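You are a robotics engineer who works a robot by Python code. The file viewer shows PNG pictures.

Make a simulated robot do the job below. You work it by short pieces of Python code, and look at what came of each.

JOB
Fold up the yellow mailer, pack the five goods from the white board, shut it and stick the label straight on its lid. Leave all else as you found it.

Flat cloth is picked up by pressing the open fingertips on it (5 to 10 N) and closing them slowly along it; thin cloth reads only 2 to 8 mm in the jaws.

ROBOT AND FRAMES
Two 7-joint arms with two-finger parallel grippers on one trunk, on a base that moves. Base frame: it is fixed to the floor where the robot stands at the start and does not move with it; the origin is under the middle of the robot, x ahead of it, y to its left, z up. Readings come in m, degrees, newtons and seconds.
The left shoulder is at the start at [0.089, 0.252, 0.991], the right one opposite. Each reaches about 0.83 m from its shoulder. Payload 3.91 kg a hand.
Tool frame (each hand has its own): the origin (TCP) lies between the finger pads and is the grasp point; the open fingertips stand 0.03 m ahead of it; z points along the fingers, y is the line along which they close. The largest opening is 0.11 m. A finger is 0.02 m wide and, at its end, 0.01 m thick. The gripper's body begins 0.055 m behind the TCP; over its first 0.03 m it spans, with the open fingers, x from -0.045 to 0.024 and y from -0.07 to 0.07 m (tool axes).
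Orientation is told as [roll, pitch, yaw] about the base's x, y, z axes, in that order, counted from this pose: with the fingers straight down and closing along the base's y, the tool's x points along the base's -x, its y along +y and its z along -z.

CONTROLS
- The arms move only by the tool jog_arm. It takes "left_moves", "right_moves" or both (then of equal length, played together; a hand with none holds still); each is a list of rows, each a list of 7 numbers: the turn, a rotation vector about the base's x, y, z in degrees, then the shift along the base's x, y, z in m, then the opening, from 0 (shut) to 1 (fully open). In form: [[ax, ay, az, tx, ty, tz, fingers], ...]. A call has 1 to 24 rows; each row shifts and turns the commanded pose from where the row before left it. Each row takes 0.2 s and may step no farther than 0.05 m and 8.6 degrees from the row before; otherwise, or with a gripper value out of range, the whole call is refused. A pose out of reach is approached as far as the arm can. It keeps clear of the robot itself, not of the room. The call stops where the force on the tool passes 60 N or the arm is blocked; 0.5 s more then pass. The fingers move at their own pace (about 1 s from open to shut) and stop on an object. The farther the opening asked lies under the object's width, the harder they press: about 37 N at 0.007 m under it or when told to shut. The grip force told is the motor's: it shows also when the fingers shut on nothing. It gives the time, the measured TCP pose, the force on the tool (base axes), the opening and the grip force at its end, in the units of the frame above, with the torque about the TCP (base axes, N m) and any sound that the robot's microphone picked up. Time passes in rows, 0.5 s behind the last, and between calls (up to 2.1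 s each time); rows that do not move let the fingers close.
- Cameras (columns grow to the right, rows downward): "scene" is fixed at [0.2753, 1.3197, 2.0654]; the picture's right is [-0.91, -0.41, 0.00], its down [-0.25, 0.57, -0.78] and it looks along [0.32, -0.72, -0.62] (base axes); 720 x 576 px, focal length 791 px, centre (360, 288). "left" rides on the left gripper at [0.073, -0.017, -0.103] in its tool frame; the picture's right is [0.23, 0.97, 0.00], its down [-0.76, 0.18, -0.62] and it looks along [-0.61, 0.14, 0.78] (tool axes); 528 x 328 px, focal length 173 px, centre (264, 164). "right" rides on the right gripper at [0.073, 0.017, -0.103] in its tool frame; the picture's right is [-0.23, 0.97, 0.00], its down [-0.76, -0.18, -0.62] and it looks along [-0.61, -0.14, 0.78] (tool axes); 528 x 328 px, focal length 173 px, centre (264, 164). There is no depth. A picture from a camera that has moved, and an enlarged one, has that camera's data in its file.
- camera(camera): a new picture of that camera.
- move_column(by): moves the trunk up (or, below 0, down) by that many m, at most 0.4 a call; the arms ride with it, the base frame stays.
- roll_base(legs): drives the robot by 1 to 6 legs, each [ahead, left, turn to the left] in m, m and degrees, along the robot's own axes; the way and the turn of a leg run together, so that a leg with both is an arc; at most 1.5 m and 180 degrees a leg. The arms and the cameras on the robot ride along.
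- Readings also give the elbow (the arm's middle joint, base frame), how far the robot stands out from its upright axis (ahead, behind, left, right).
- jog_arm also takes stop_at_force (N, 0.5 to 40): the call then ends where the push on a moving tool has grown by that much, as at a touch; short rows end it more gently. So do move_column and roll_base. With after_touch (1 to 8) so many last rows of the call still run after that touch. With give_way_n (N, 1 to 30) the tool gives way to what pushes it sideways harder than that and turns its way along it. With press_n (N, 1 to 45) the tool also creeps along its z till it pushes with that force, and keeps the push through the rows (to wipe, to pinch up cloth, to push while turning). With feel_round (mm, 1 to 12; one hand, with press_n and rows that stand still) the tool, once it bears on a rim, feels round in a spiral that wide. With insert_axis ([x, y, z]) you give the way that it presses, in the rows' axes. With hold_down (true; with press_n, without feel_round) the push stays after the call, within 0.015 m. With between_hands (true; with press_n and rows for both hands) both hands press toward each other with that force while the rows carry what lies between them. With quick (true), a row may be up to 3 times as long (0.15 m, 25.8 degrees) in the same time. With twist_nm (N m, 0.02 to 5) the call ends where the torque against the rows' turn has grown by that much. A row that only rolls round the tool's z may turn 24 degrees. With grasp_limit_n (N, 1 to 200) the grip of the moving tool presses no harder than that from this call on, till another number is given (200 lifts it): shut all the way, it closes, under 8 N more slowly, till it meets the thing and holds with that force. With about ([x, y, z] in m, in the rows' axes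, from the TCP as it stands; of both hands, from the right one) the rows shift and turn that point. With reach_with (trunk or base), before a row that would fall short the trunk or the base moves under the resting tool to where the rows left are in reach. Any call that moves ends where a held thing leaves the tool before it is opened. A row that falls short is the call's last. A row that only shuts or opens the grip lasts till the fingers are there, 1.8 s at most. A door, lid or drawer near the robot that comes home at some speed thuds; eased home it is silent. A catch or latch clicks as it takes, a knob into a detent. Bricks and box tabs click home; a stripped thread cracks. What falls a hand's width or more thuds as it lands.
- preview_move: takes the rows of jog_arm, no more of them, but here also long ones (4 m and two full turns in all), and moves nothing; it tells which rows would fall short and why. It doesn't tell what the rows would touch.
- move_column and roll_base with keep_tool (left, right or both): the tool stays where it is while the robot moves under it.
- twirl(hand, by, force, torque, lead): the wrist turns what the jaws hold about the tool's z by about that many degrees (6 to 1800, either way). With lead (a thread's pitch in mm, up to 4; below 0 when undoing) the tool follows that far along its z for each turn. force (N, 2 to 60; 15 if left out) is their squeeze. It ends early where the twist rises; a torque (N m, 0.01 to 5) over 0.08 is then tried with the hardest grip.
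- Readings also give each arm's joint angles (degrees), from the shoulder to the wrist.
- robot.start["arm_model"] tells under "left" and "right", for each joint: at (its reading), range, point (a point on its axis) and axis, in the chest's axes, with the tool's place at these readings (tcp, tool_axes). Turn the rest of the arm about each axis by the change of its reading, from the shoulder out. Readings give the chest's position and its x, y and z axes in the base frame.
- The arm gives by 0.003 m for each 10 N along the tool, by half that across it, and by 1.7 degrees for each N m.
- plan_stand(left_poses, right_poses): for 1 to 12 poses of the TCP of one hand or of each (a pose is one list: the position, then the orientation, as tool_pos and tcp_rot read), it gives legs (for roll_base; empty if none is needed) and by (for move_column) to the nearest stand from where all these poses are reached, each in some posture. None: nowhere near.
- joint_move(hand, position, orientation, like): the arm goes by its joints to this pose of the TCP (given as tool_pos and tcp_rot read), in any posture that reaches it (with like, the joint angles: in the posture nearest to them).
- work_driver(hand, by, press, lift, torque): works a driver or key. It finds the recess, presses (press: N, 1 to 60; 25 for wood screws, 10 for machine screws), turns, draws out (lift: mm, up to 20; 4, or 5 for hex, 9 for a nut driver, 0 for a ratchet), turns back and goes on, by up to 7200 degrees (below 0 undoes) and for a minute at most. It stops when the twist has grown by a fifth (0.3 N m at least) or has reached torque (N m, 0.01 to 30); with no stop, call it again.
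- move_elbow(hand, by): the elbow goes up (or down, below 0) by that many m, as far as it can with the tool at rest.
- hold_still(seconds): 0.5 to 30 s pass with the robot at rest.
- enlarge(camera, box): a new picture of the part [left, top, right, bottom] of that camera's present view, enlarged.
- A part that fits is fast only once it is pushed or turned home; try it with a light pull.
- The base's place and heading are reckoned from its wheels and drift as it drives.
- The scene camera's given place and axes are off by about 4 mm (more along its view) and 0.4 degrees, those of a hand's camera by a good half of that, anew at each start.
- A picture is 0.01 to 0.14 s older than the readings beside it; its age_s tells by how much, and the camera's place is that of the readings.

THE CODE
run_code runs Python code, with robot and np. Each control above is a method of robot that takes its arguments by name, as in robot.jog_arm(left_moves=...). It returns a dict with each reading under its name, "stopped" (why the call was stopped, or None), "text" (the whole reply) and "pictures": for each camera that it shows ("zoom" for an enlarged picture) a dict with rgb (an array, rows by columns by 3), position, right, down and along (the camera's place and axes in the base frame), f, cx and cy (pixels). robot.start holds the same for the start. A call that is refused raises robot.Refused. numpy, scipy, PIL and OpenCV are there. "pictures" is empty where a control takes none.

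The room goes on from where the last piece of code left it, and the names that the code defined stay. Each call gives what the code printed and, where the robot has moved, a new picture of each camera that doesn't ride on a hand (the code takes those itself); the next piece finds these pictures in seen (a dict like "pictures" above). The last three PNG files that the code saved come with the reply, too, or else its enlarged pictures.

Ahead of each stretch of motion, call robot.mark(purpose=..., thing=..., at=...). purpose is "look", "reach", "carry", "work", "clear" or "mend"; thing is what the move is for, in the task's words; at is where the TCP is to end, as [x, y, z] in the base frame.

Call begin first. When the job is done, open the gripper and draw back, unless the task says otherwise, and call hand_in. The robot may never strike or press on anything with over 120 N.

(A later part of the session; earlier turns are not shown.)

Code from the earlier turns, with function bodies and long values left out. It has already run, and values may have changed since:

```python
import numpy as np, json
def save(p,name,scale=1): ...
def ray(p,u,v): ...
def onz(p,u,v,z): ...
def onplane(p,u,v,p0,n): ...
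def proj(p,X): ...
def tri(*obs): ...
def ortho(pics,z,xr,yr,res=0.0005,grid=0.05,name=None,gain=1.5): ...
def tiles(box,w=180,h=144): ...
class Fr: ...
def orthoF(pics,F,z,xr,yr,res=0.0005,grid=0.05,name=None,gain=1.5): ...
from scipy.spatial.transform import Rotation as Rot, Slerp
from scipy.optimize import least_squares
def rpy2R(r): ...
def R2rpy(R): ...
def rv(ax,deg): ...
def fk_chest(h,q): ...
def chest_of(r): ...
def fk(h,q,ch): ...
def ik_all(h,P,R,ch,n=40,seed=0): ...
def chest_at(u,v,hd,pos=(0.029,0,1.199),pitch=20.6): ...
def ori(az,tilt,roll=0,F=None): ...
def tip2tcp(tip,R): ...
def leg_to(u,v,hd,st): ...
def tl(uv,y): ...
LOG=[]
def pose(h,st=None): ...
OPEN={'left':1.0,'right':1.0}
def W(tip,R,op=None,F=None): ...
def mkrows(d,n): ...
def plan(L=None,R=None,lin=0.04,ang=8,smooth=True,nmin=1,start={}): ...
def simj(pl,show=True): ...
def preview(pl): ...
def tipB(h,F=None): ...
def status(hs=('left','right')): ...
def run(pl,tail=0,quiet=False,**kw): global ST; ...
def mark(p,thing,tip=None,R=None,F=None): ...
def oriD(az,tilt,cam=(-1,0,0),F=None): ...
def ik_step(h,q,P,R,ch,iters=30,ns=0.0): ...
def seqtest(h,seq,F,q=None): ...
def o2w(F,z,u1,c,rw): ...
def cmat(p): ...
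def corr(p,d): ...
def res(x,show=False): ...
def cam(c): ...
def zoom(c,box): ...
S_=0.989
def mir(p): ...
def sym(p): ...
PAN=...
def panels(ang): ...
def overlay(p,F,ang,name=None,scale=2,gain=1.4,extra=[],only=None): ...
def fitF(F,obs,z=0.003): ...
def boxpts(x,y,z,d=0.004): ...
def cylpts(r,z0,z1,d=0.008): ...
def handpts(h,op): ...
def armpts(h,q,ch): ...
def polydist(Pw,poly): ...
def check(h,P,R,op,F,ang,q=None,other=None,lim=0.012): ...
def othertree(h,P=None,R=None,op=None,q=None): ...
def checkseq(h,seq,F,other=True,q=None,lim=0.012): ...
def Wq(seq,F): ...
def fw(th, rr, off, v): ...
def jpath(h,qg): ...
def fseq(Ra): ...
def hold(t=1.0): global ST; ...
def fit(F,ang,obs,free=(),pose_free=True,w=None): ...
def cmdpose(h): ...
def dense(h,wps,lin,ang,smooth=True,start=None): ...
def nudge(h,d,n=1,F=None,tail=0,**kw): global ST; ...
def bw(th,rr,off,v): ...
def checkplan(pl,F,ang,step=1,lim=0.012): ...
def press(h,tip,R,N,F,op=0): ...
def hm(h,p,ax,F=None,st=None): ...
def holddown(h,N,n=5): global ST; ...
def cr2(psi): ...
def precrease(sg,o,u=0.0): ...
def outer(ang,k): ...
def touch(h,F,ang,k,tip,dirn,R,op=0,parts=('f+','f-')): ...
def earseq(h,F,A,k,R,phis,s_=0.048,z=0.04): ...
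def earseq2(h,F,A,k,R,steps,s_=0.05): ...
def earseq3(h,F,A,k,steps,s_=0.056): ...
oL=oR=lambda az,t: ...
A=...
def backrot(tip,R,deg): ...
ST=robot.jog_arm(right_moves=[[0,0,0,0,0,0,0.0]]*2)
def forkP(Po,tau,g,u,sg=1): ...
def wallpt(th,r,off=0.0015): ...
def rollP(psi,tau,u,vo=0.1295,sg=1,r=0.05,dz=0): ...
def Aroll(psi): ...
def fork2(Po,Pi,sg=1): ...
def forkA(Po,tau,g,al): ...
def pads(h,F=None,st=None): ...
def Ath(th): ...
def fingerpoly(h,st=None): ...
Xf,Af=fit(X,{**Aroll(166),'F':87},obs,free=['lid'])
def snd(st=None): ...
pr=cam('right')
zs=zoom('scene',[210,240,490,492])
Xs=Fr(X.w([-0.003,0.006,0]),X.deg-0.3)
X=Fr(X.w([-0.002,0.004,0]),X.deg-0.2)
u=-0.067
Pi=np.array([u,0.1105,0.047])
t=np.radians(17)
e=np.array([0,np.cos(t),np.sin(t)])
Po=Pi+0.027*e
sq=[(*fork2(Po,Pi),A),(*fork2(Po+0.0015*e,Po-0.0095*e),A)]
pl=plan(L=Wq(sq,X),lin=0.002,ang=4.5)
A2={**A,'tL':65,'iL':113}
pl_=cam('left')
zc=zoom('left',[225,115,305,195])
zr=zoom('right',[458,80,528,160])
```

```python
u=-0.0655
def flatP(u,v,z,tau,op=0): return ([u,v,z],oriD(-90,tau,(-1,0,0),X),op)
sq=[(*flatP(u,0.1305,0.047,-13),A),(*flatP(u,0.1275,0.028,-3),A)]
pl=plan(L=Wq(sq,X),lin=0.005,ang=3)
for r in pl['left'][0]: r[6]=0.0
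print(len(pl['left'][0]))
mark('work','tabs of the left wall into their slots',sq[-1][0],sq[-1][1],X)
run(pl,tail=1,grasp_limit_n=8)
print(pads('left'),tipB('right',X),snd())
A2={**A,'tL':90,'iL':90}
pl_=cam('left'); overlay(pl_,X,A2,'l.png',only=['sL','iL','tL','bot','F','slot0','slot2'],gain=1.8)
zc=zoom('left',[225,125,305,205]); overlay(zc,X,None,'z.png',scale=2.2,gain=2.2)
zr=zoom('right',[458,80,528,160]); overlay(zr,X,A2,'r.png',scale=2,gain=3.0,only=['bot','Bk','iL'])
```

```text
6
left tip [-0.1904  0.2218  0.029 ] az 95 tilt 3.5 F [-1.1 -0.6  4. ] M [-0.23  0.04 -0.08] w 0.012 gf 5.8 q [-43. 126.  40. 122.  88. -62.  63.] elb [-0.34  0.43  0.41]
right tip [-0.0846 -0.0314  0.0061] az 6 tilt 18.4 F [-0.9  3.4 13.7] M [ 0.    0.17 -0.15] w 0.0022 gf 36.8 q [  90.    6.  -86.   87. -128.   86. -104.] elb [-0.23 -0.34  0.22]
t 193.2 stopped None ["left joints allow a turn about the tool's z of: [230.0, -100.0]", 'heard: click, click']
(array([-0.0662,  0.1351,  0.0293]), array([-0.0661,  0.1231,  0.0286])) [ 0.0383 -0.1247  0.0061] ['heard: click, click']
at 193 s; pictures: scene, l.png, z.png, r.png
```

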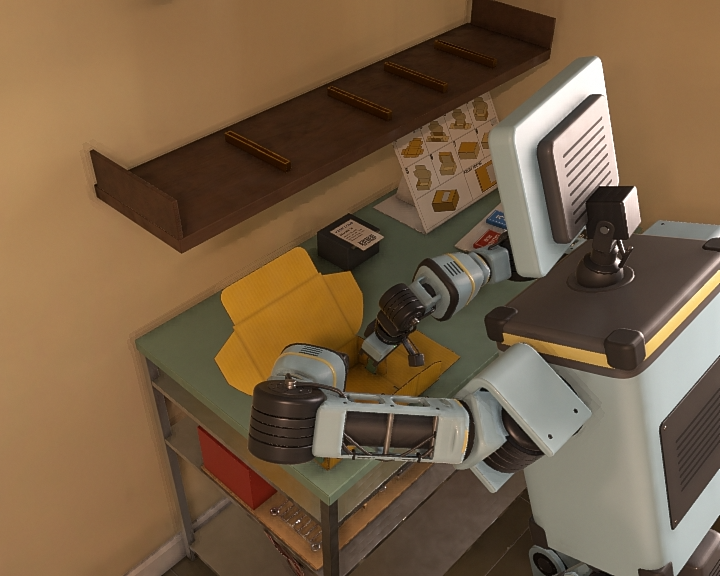

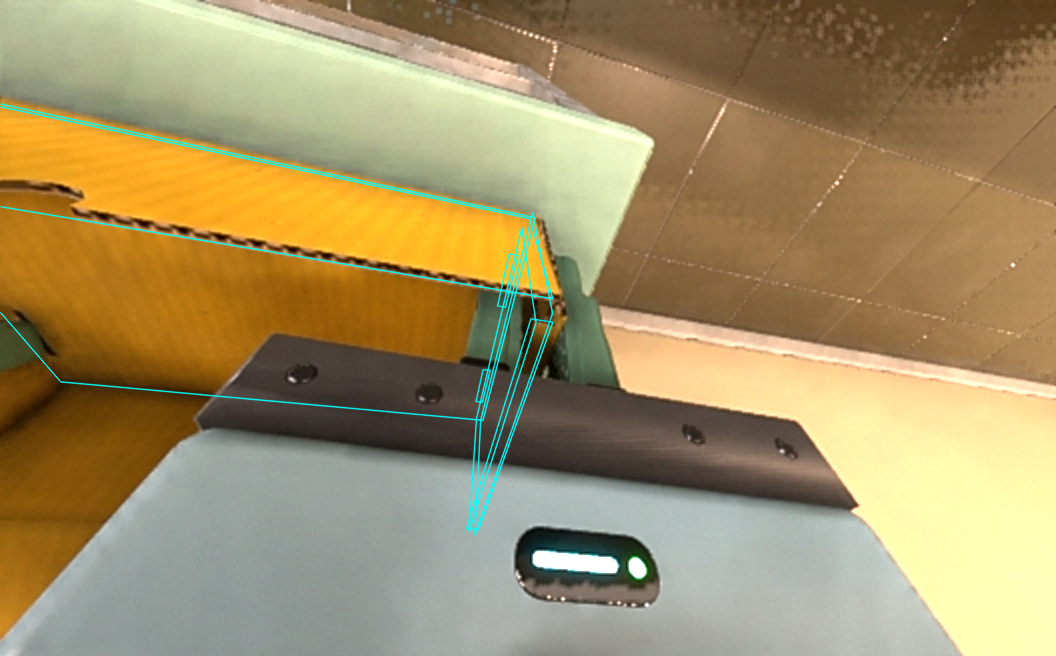

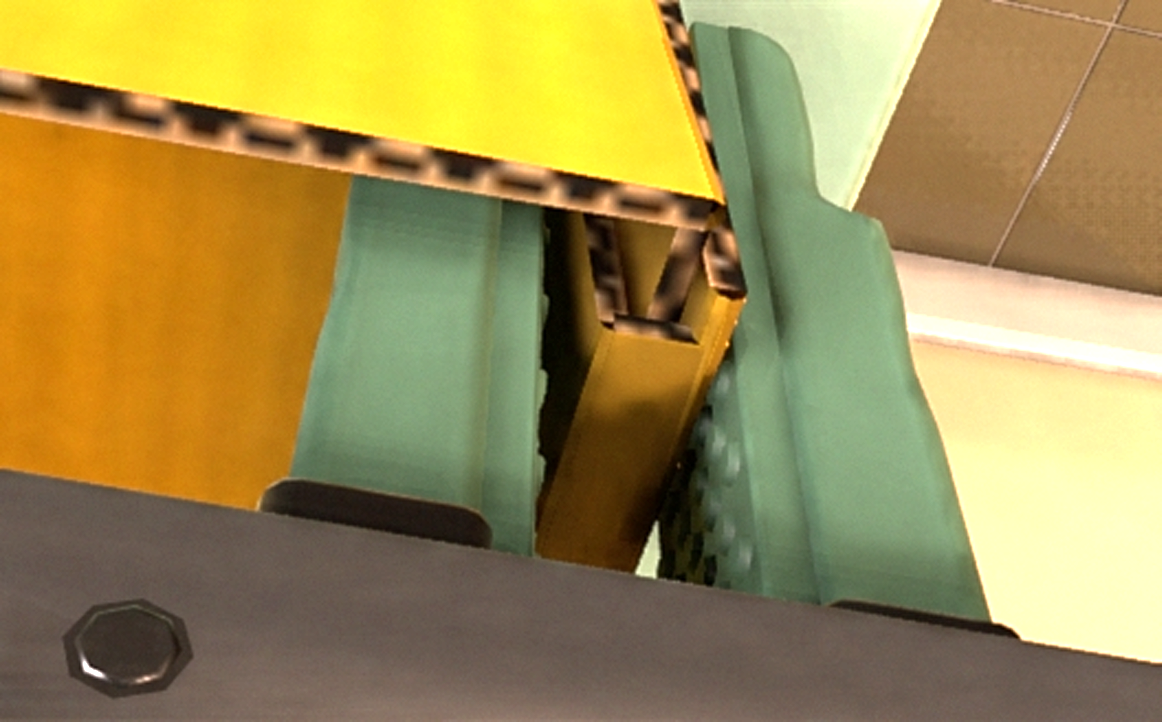

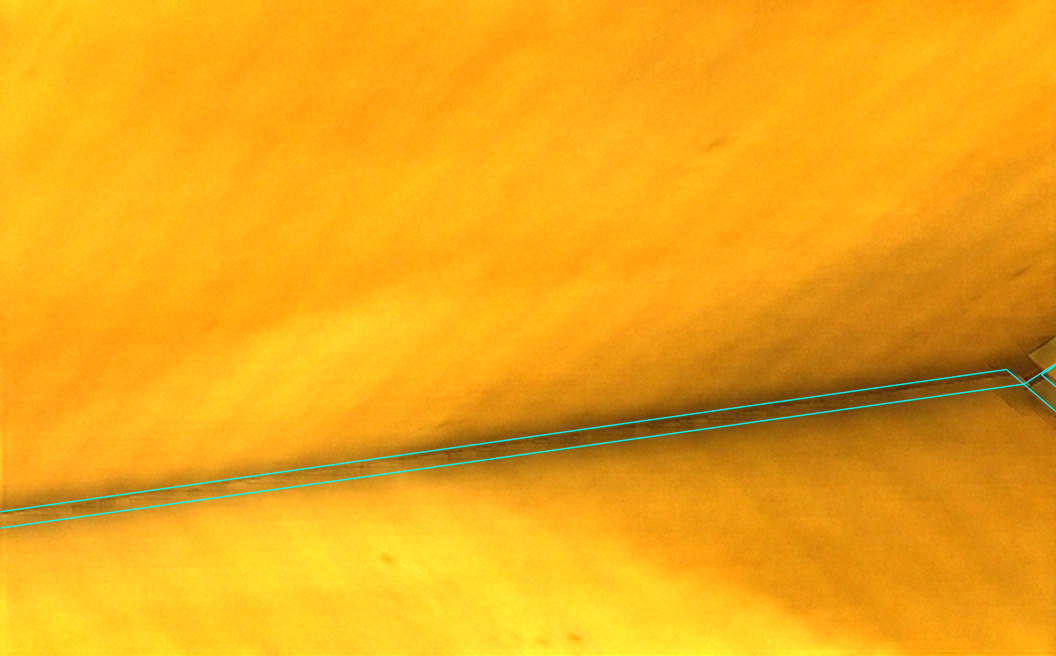

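```python
A.update(tL=90,iL=90,sL=90,F=85,Bk=86,eFL=90,eBL=90,eBR=83,eFR=-4)
zs=zoom('scene',[210,240,490,492]); pr=cam('right')
overlay(zs,X,{**A,'Bk':88},'z2.png',scale=1.5,gain=1.5,only=['sL','F','sR','iR','bot','Bk','lid','dL','eFR'])
overlay(pr,X,A,'r.png',gain=1.8,only=['bot','Bk','sR','iR','slot1','slot3','iL'])
```

```text
at 193 s; pictures: z2.png, r.png
```

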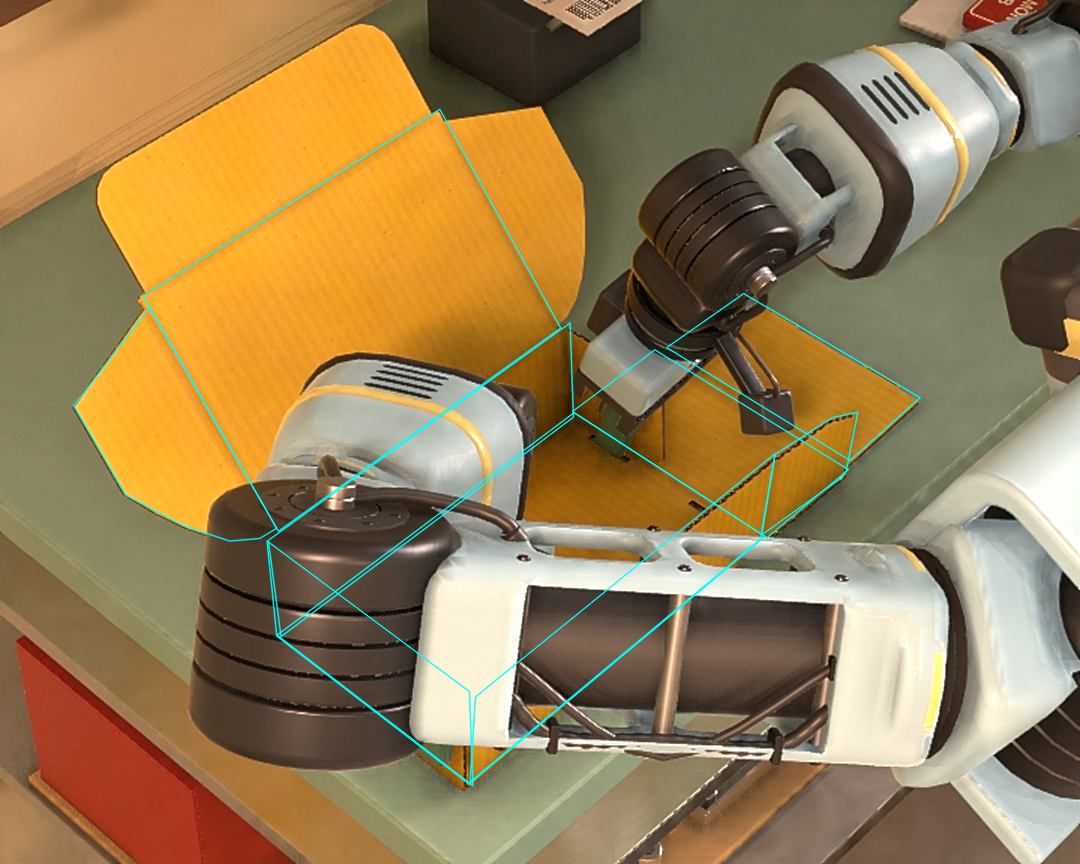

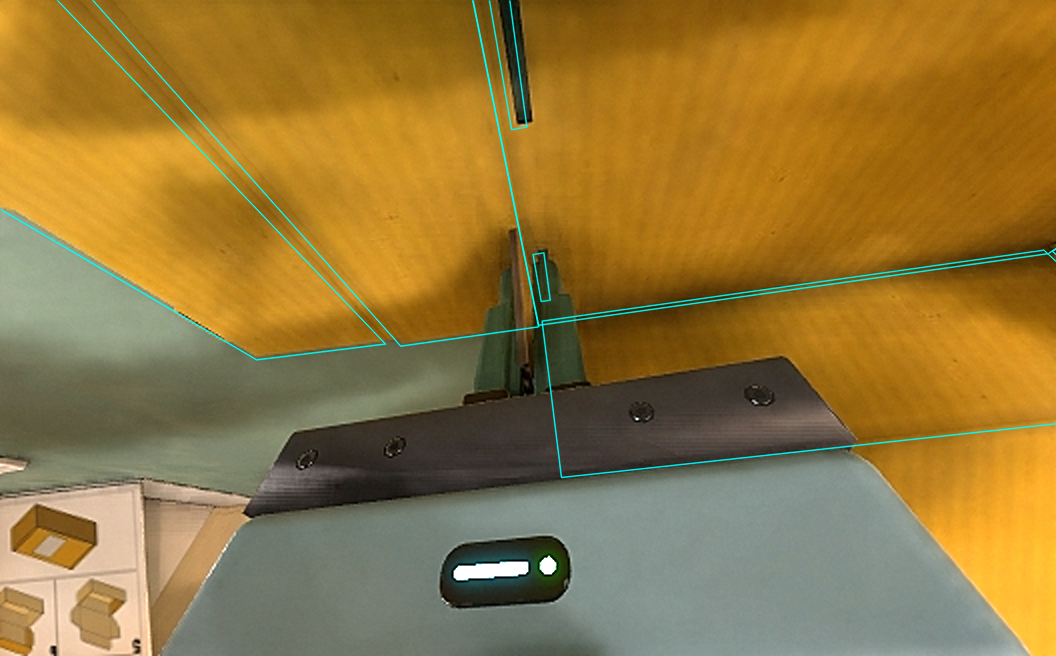

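```python
X=Fr(X.w([0,0.0015,0]),X.deg)
oR=oL=lambda az,t: oriD(az,t,(-1,0,0),X)
tipR=tipB('right',X); R0=pose('right')[1]
out=[(list(tipR+[0,0,0.001]),R0,0.16,A),([0.021,-0.127,0.07],oR(0,16),0.2,A),([-0.012,-0.145,0.103],oR(0,12),0.1,A),([-0.085,-0.178,0.103],oR(0,12),0,A),([-0.112,-0.181,0.07],oR(0,13),0,A),([-0.104,-0.181,0.028],oR(0,14),0,A)]
ear=earseq3('right',X,A,'eFR',[(ph,87,0.02,oR(ph,t)) for ph,t in ((0,14),(25,16),(50,18),(75,20),(100,18),(125,14),(142,10),(157,6))],0.056)
q=checkseq('right',out+ear,X,lim=0.008)
```

```text
[ 0.038 -0.126  0.007] [  97.    5.  -94.   88. -122.   81. -100.]  | f+~bot 1, f+~TABLE 4, f-~eBR 5, f-~sR 1, f-~TABLE 4
[ 0.021 -0.127  0.07 ] [ 112.    5. -100.   92. -106.   79.  -91.]  | f-~eBR 5
[-0.012 -0.145  0.103] [117.   8. -99.  99. -97.  81. -89.]  | 
[-0.085 -0.178  0.103] [ 120.   13. -101.  118.  -98.   81.  -76.]  | 
[-0.112 -0.181  0.07 ] [ 117.   12. -105.  122. -104.   80.  -68.]  | 
[-0.104 -0.181  0.028] [ 112.   12. -108.  120. -112.   79.  -68.]  | 
[-0.092 -0.181  0.023] [ 110.   12. -108.  118. -112.   79.  -71.]  | f+~eFR 3, f-~eFR 3
[-0.07  -0.182  0.024] [ 107.   18. -105.  118. -116.   74.  -75.]  | f+~eFR 3, f-~eFR 7
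[-0.047 -0.173  0.025] [ 103.   22. -100.  114. -114.   68.  -83.]  | f+~eFR 3
[-0.029 -0.152  0.026] [ 100.   22.  -95.  105. -105.   64.  -94.]  | f+~eFR 3
[-0.023 -0.128  0.026] [  99.   15.  -93.   94.  -94.   68. -104.]  | f+~eFR 3
[-0.026 -0.105  0.025] [ 101.    7.  -94.   83.  -88.   75. -106.]  | f+~eFR 3
[-0.034 -0.091  0.025] [ 103.    1.  -96.   79.  -87.   78. -103.]  | f+~eFR 3
[-0.045 -0.079  0.024] [104.  -3. -98.  80. -89.  79. -99.]  | f+~eFR 3, f-~eFR 7
at 193 s; pictures: none, as the robot has not moved
```

```python
pl=plan(R=Wq(out,X),lin=0.03,ang=8); n=len(pl['right'][0])
pL=plan(L=[W([-0.066,0.1255,0.028],oL(-90,0),0,X)],nmin=3)['left'][0]
for r in pL: r[6]=0.0
rowsR=[[0,0,0,0,0,0,0.16]]*2+pl['right'][0]; rowsL=pL+[[0,0,0,0,0,0,0.0]]*(len(rowsR)-len(pL))
print(n,[round(r[6],2) for r in rowsR])
mark('reach','front right ear of the mailer',out[-1][0],out[-1][1],X)
ST=robot.jog_arm(left_moves=rowsL,right_moves=rowsR,grasp_limit_n=200);LOG.append(ST);OPEN.update(left=0,right=0);status()
print(pads('left'),tipB('right',X),snd())
zs=zoom('scene',[210,240,490,492]); pr=cam('right')
overlay(zs,X,A,'z2.png',scale=1.5,gain=1.5,only=['sL','F','sR','iR','bot','Bk','lid','dL','eFR','eBR'])
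overlay(pr,X,A,'r.png',gain=1.8,only=['bot','Bk','sR','iR','slot1','slot3','eFR','eBR','F'])
```

```text
10 [0.16, 0.16, 0.17, 0.18, 0.19, 0.13, 0.08, 0.04, 0.0, 0.0, 0.0, 0.0]
left tip [-0.1905  0.2204  0.0295] az 117 tilt 0.7 F [0.1 1.1 5.1] M [-0.07  0.05 -0.01] w 0.009 gf 36.7 q [-43. 124.  40. 122.  89. -60.  60.] elb [-0.35  0.43  0.41]
right tip [-0.2293 -0.088   0.0268] az -1 tilt 13.7 F [-0.6  0.5 -0.7] M [ 0.01  0.01 -0.02] w 0.0 gf 26.1 q [  97.   15.  -96.  120. -119.   93.  -75.] elb [-0.22 -0.39  0.25]
t 196.6 stopped None ["left joints allow a turn about the tool's z of: [230.0, -110.0]", "right joints allow a turn about the tool's z of: [260.0, -110.0]"]
(array([-0.0663,  0.1307,  0.0295]), array([-0.0663,  0.1217,  0.0295])) [-0.1067 -0.182   0.0268] []
at 197 s; pictures: scene, z2.png, r.png
```

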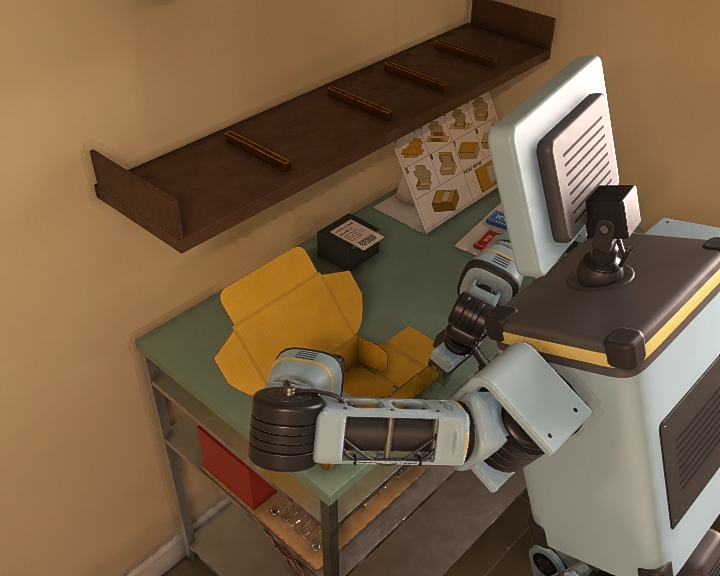

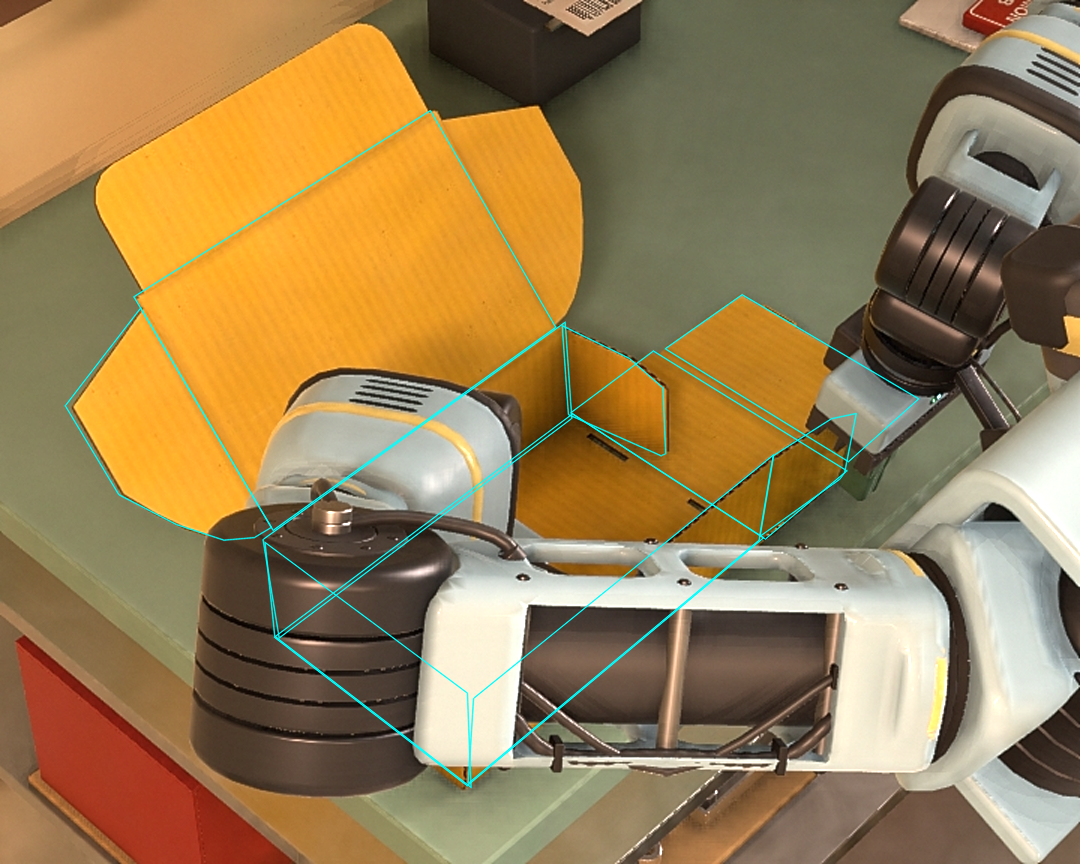

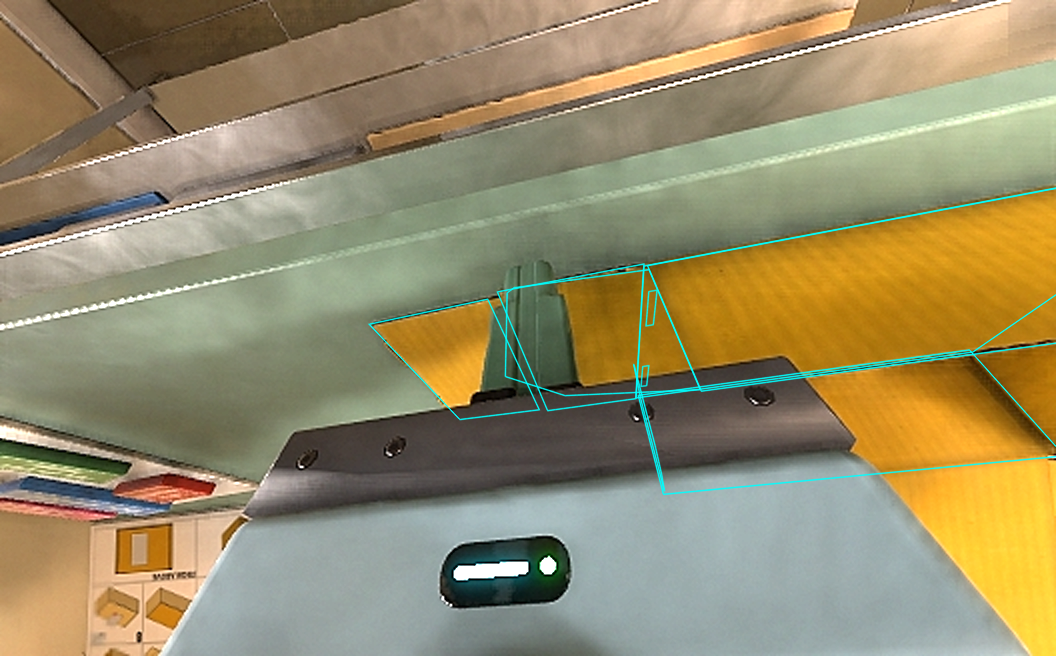

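```python
A['Bk']=87
pl=plan(R=Wq(ear,X),lin=0.014,ang=6); print(len(pl['right'][0]))
mark('work','front right ear of the mailer',ear[-1][0],ear[-1][1],X)
run(pl)
print(pads('left'),tipB('right',X),snd())
A2={**A,'eFR':157}
zs=zoom('scene',[300,280,490,432]); pr=cam('right')
overlay(zs,X,A2,'z2.png',scale=1.5,gain=1.5,only=['F','sR','iR','bot','Bk','eFR','eBR'])
overlay(pr,X,A2,'r.png',gain=1.8,only=['bot','Bk','sR','iR','slot1','slot3','eFR','eBR','F'])
```

```text
13
left tip [-0.1902  0.2204  0.0295] az 127 tilt 0.5 F [-0.   0.7  6.5] M [-0.2   0.03  0.04] w 0.009 gf 37.0 q [-43. 124.  40. 122.  89. -60.  61.] elb [-0.34  0.43  0.41]
right tip [-0.1677  0.0143  0.0248] az 159 tilt 5.9 F [ 0.5 -0.1  0.8] M [-0.   -0.02 -0.02] w 0.0 gf 25.9 q [ 98.  -2. -91.  79. -97.  86. -99.] elb [-0.22 -0.29  0.26]
t 199.6 stopped None ["right joints allow a turn about the tool's z of: [280.0, -70.0]"]
(array([-0.066 ,  0.1307,  0.0295]), array([-0.066 ,  0.1217,  0.0295])) [-0.0446 -0.08    0.0248] []
at 200 s; pictures: scene, z2.png, r.png
```

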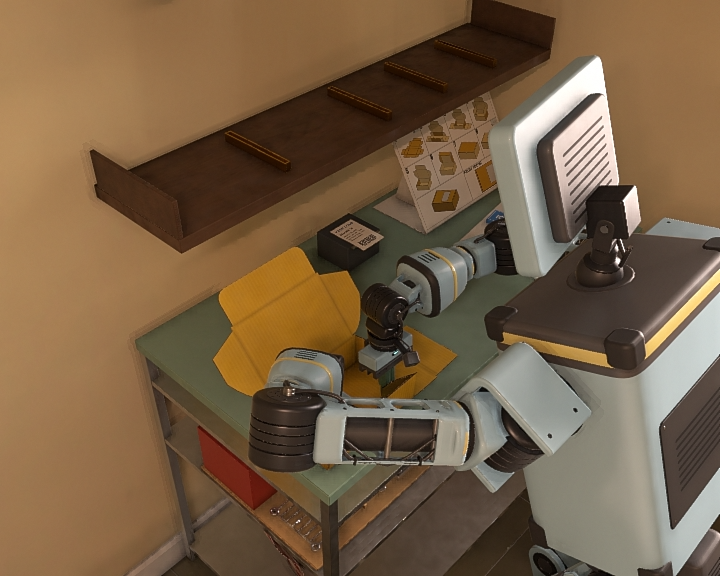

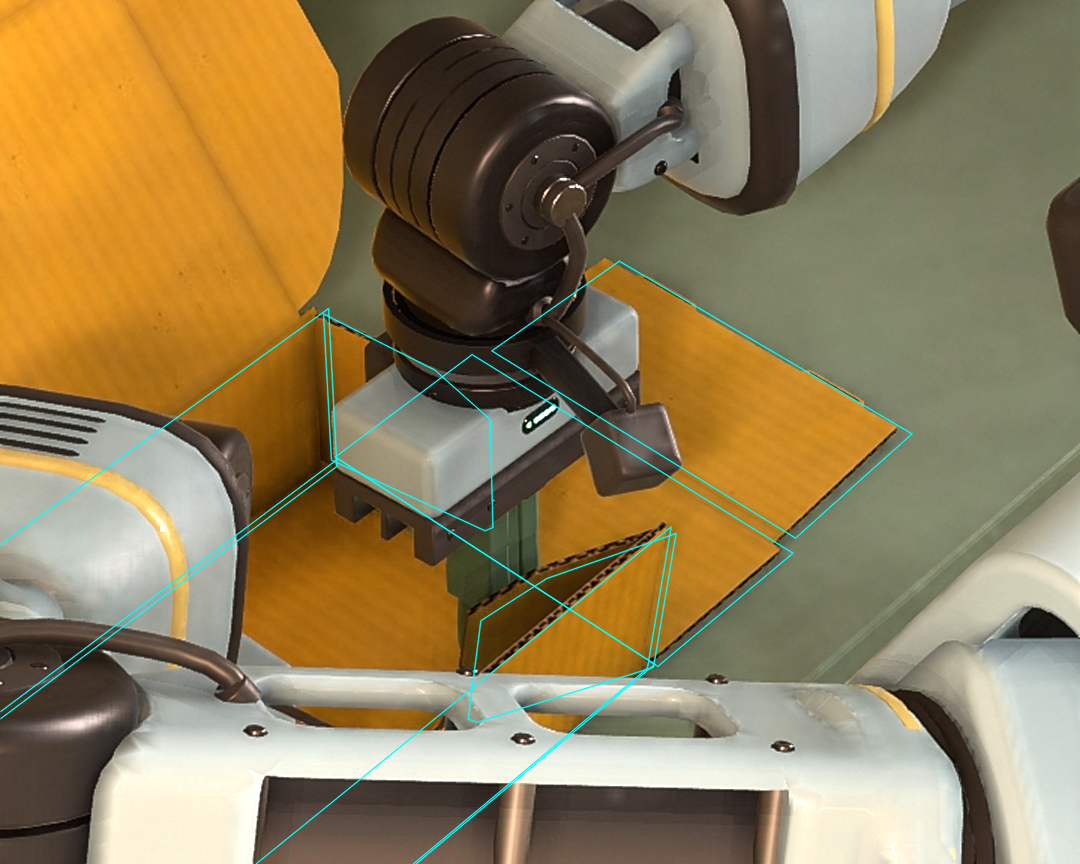

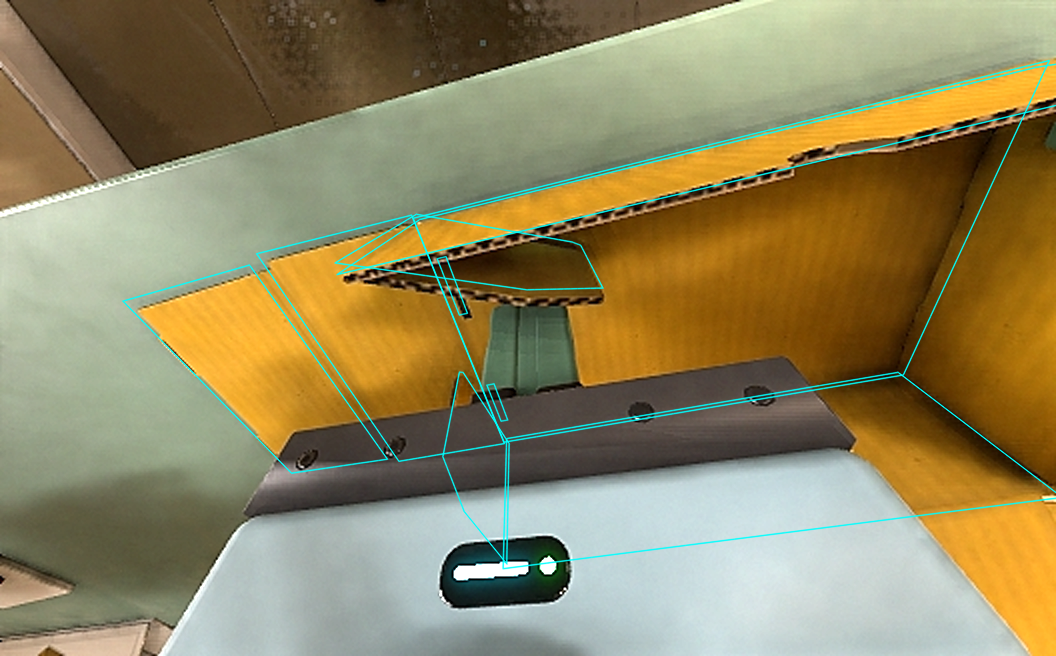

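```python
obs=[('iR',(-0.0748,-0.292),zs,(897/1.5,431/1.5)),('iR',(0.0748,-0.292),zs,(606/1.5,258/1.5)),('iR',(-0.0748,-0.292),pr,(138/2,308/2)),('sR',(-0.0815,-0.209),pr,(266/2,260/2)),('bot',(0.08,0.121),pr,(893/2,372/2)),('F',3,pr,(347/2,279/2))]
Xf,Af=fit(X,A2,obs,free=['F'])
print(pads('left',Xf))
class Fg:
    def __init__(s,o,R): s.o=np.array(o,float);s.R=R
    def w(s,p): return np.array(p,float)@s.R.T+s.o
    def l(s,p): return (np.array(p,float)-s.o)@s.R
def rolled(F,a):
    Rr=rv([1,0,0],-a+1e-9);c=np.array([0,0.129,0]);return Fg(F.w(c-Rr@c),F.R@Rr)
def rows_from(h,poses,start=None):
    P,R=start or cmdpose(h);rows=[];Ps=[P];Rs=[R]
    for p,r,op in poses:
        rows.append([float(v) for v in np.r_[np.degrees(Rot.from_matrix(r@R.T).as_rotvec()),p-P,op]]);P,R=p,r;Ps.append(P);Rs.append(R)
    return rows,np.array(Ps),np.array(Rs)
def carry(h,F0,Fs,op=0.0,start=None):
    "poses of a hand that holds a thing whose frame goes F0 -> Fs"
    P,R=start or cmdpose(h);p=F0.l(P);r=F0.R.T@R
    return [(F.w(p),F.R@r,op) for F in Fs]
X=Xf; A.update(eFR=80,F=86)
X5=rolled(X,5)
o5=lambda az,t: oriD(az,t,(-1,0,0),X5)
UR=-0.012
pc=precrease(-1,o5,UR)[:9]+[precrease(-1,o5,UR)[9]]
for s in pc: print(np.round(s[0],4),s[3]['tR']*2)
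e0=np.array(pc[0][0])
tr=[W([-0.036,-0.09,0.06],oR(150,6),0,X),W([-0.03,-0.112,0.105],oR(110,8),0,X),W([UR,-0.24,0.105],oR(90,20),0,X),W(e0+[0,-0.03,0.035],o5(90,30),0,X5),W(e0+[0,-0.012,0.0],o5(90,30),0,X5)]
plR=plan(R=tr,lin=0.04,ang=8); n=len(plR['right'][0]); print(n,[X.l(p+0.03*r[:,2]).round(3).tolist() for p,r in zip(*plR['right'][1:])])
print(X.l(X5.w(e0)))
```

```text
pose [-0.1224  0.0974  1.1182] {'F': 84.2, 'Bk': 87, 'lid': -38.5, 'dL': 0.5, 'eBL': 90, 'eBR': 83, 'tL': 90, 'iL': 90, 'eFL': 90, 'eFR': 157, 'sL': 90} res mm [ 0.5 -0.4 -1.1  0.8 -2.9  0.9 -0.5  0.5  3.3  3.2 -0.2  0.1]
(array([-0.0654,  0.1288,  0.0295]), array([-0.0655,  0.1198,  0.0295]))
[-0.012  -0.2891 -0.0197] 0.0
[-0.012  -0.2868  0.0008] 15.0
[-0.012  -0.2793  0.0201] 30.0
[-0.012  -0.2672  0.037 ] 45.0
[-0.012  -0.2512  0.0504] 60.0
[-0.012  -0.2326  0.0607] 80.0
[-0.012  -0.2123  0.0654] 100.0
[-0.012  -0.1909  0.0626] 120.0
[-0.012  -0.172   0.0525] 140.0
[-0.012  -0.1591  0.0383] 158.0
9 [[-0.047, -0.082, 0.025], [-0.036, -0.091, 0.062], [-0.031, -0.107, 0.102], [-0.026, -0.134, 0.105], [-0.019, -0.173, 0.105], [-0.014, -0.216, 0.105], [-0.012, -0.254, 0.103], [-0.012, -0.295, 0.083], [-0.012, -0.316, 0.055], [-0.012, -0.301, 0.018]]
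[-0.012  -0.2892  0.0168]
at 200 s; pictures: none, as the robot has not moved
```

```python
L0=cmdpose('left'); L0=(pose('left')[0],pose('left')[1]); XL=X
rl=[0,0,0,0,0.8,2.2,3.7,4.7,5]
plL=rows_from('left',carry('left',X,[rolled(X,a) for a in rl]))
pl={'left':plL,'right':plR['right']}; preview(pl)
mark('reach','right side flap of the mailer',e0+[0,-0.012,0],o5(90,30),X5)
run(pl)
print(pads('left',X5),tipB('right',X5),snd())
zs=zoom('scene',[300,280,490,432]); pr=cam('right')
overlay(zs,X5,A,'z2.png',scale=1.5,gain=1.5,only=['F','sR','iR','bot','Bk','eFR','eBR'])
overlay(pr,X5,A,'r.png',gain=1.8,only=['bot','Bk','sR','iR','slot1','slot3','eFR','eBR','F'])
```

```text
every row is in reach
left tip [-0.1895  0.2225  0.0291] az -91 tilt 3.9 F [ 0.2 -0.2  6. ] M [0.04 0.15 0.02] w 0.009 gf 36.7 q [-43. 121.  40. 121.  91. -58.  56.] elb [-0.36  0.45  0.4 ]
right tip [-0.1266 -0.2042  0.0153] az 91 tilt 25.2 F [-0.6 -0.   0. ] M [ 0.01 -0.04  0.02] w 0.0 gf 25.6 q [  85.   44.  -78.  105.  -95.   68. -125.] elb [-0.31 -0.55  0.23]
t 201.9 stopped None ["left joints allow a turn about the tool's z of: [220.0, -110.0]", "right joints allow a turn about the tool's z of: [300.0, -40.0]"]
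(array([-0.0647,  0.1283,  0.0288]), array([-0.0648,  0.1193,  0.0286])) [-0.0101 -0.3011 -0.0223] []
at 202 s; pictures: scene, z2.png, r.png
```

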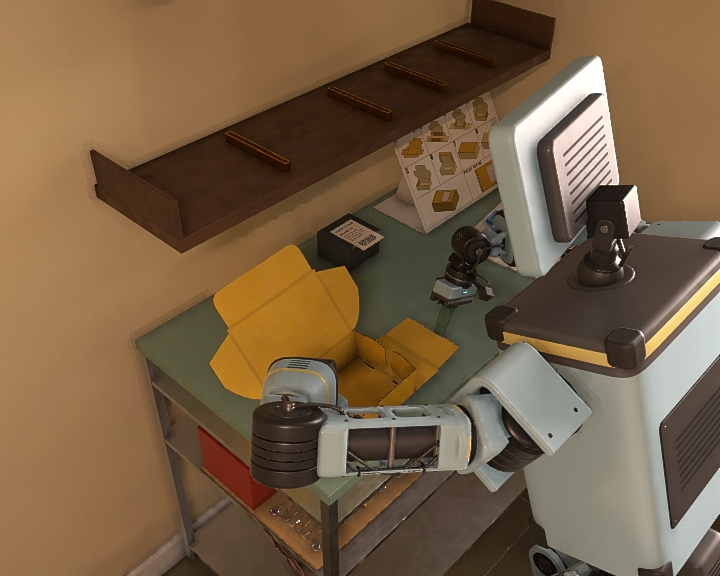

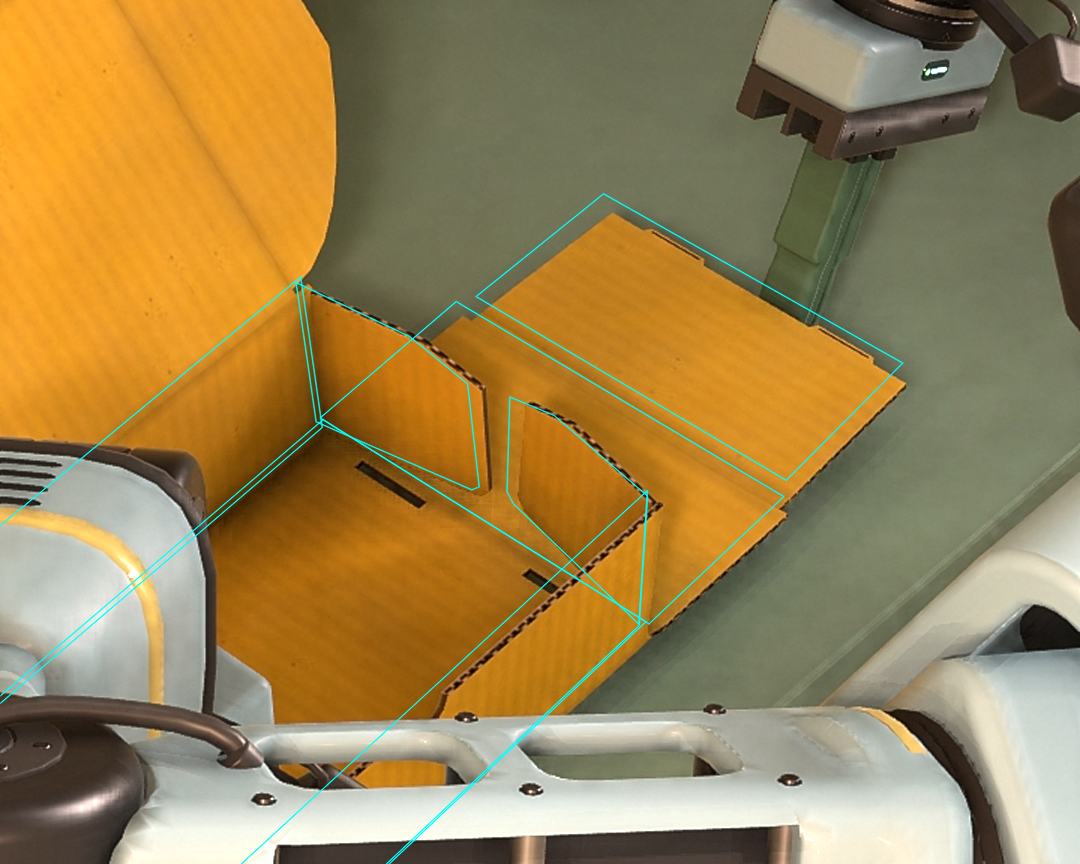

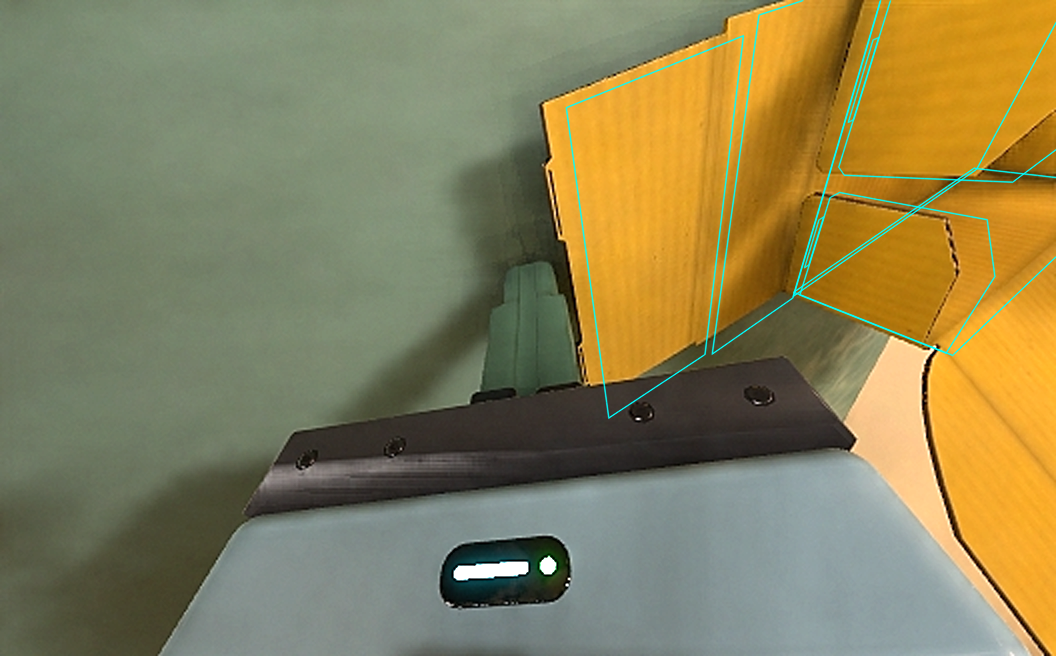

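```python
def fit6(F,ang,obs,free=(),wt=(30,30,300,0.2,2,0.2)):
    def pt(pn,k,vi):
        if isinstance(vi,int): return pn[k][vi]
        poly=np.array(PAN[k][2])*S_; Aq=np.c_[poly,np.ones(len(poly))]; M=np.linalg.lstsq(Aq,pn[k],rcond=None)[0]; return np.r_[np.array(vi)*S_,1]@M
    c=np.array([0,0.129,0])
    def fr(x):
        Rr=Rot.from_rotvec(np.radians(x[3:6])).as_matrix(); return Fg(F.w(c+x[:3]-Rr@c),F.R@Rr)
    def f(x):
        Fx=fr(x);a=dict(ang);a.update(zip(free,x[6:]));pn=panels(a);o=[]
        for k,vi,p,uv in obs:
            Xw=Fx.w(pt(pn,k,vi)); o+=list((proj(p,Xw)-np.array(uv))*np.linalg.norm(Xw-p['position'])/p['f']*1000)
        return np.r_[o,x[:6]*np.array(wt),(x[6:]-[ang.get(k,0) for k in free])*0.05]
    so=least_squares(f,np.r_[np.zeros(6),[ang.get(k,0) for k in free]],x_scale=np.r_[[0.001]*3,[0.3]*3,[1]*len(free)]);x=so.x
    a=dict(ang);a.update({k:round(float(v),1) for k,v in zip(free,x[6:])});print('d',x[:6].round(4),{k:a[k] for k in free},'res',so.fun[:2*len(obs)].round(1))
    return fr(x),a
obs=[('iR',(-0.0748,-0.292),zs,(907/1.5,385/1.5)),('iR',(0.0748,-0.292),zs,(611/1.5,212/1.5)),('sR',(-0.0815,-0.209),zs,(786/1.5,514/1.5)),('sR',(0.0815,-0.209),zs,(458/1.5,316/1.5)),('sR',(-0.0815,-0.129),zs,(651/1.5,632/1.5)),
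('iR',(-0.0748,-0.292),pr,(541/2,104/2)),('sR',(-0.0815,-0.209),pr,(726/2,19/2)),('sR',(0.0815,-0.129),pr,(786/2,291/2))]
X5f,Af=fit6(X5,{**A,'sR':0},obs,free=['sR'])
overlay(pr,X5f,{**Af,'eFR':76,'eBR':80},'r.png',gain=1.8,only=['bot','Bk','sR','iR','slot1','slot3','eFR','eBR','F'])
print(X.l(X5f.w(panels(Af)['iR'])).round(4), tipB('right',X5f))
```

```text
d [-0.0029 -0.001  -0.0001  1.3552 -0.6882  0.2758] {'sR': -0.8} res [-0.6  0.2 -1.8  0.8  0.9  0.   1.   0.3  1.5  1.7 -0.7  1.1  1.9 -0.7 -1.   2.3]
[[-0.0775 -0.2143  0.0227]
 [ 0.0751 -0.2134  0.0244]
 [ 0.0732 -0.2885  0.0281]
 [-0.0748 -0.2893  0.0264]] [-0.0095 -0.3005 -0.0119]
at 202 s; pictures: r.png
```

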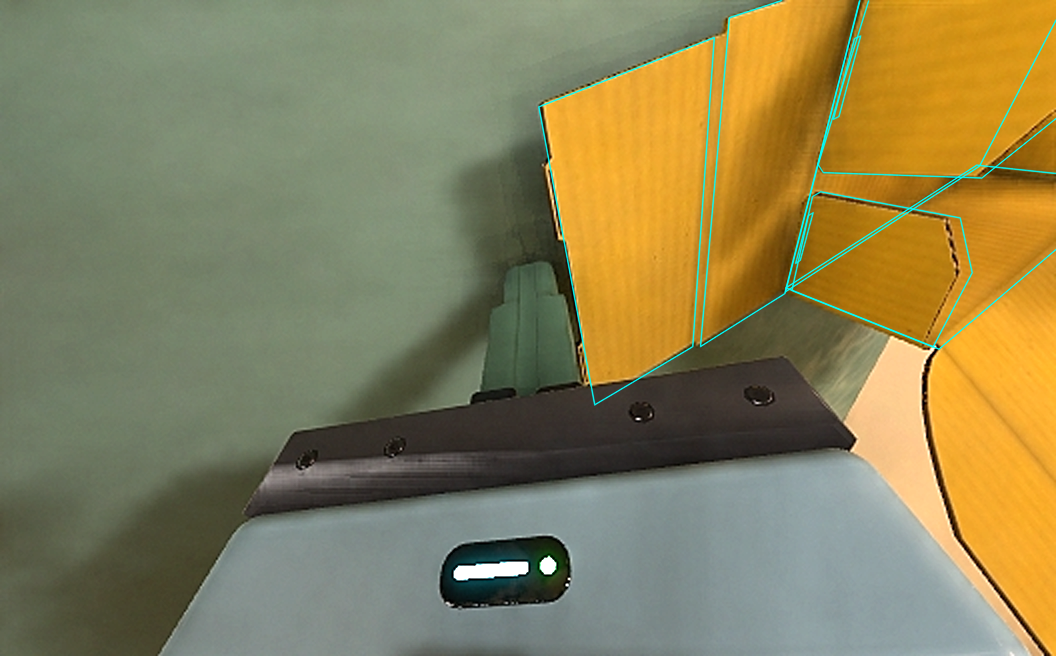

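```python
A.update(eFR=74,eBR=77,F=85)
X5=rolled(X5f,1.5)
o5=lambda az,t: oriD(az,t,(-1,0,0),X5)
pc=precrease(-1,o5,UR)[:10]
plR=plan(R=Wq(pc,X5),lin=0.016,ang=8)['right']; n=len(plR[0])
plL=rows_from('left',carry('left',X5f,[rolled(X5f,min(1.6,0.8*(i+1))) for i in range(n+1)]))
rowsR=[[0,0,0,0,0,0,0.0]]+plR[0]
print(n+1)
mark('work','top crease of the right side wall',pc[-1][0],pc[-1][1],X5)
ST=robot.jog_arm(left_moves=plL[0],right_moves=rowsR);LOG.append(ST);status()
print(pads('left',X5),tipB('right',X5),snd())
zs=zoom('scene',[300,280,490,432]); pr=cam('right')
overlay(zs,X5,pc[-1][3],'z2.png',scale=1.5,gain=1.5,only=['F','sR','iR','bot','Bk','eFR','eBR'])
overlay(pr,X5,pc[-1][3],'r.png',gain=1.8,only=['bot','Bk','sR','iR','slot1','slot3','eFR','eBR','F'])
```

```text
14
left tip [-0.1914  0.2262  0.0299] az -92 tilt 4.4 F [-1.4  4.   6.3] M [0.4  0.14 0.02] w 0.009 gf 37.5 q [-43. 120.  40. 121.  91. -58.  55.] elb [-0.37  0.45  0.4 ]
right tip [-0.1363 -0.0593  0.0643] az 90 tilt 24.6 F [ 0.1 -2.9  0.6] M [-0.06  0.02  0.  ] w 0.0 gf 26.1 q [  92.   23.  -80.  101.  -99.   72. -107.] elb [-0.24 -0.44  0.24]
t 205.1 stopped None ["left joints allow a turn about the tool's z of: [220.0, -130.0]", "right joints allow a turn about the tool's z of: [300.0, -60.0]"]
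(array([-0.0632,  0.1332,  0.0308]), array([-0.0633,  0.1242,  0.0307])) [-0.015  -0.16    0.0388] []
at 205 s; pictures: scene, z2.png, r.png
```

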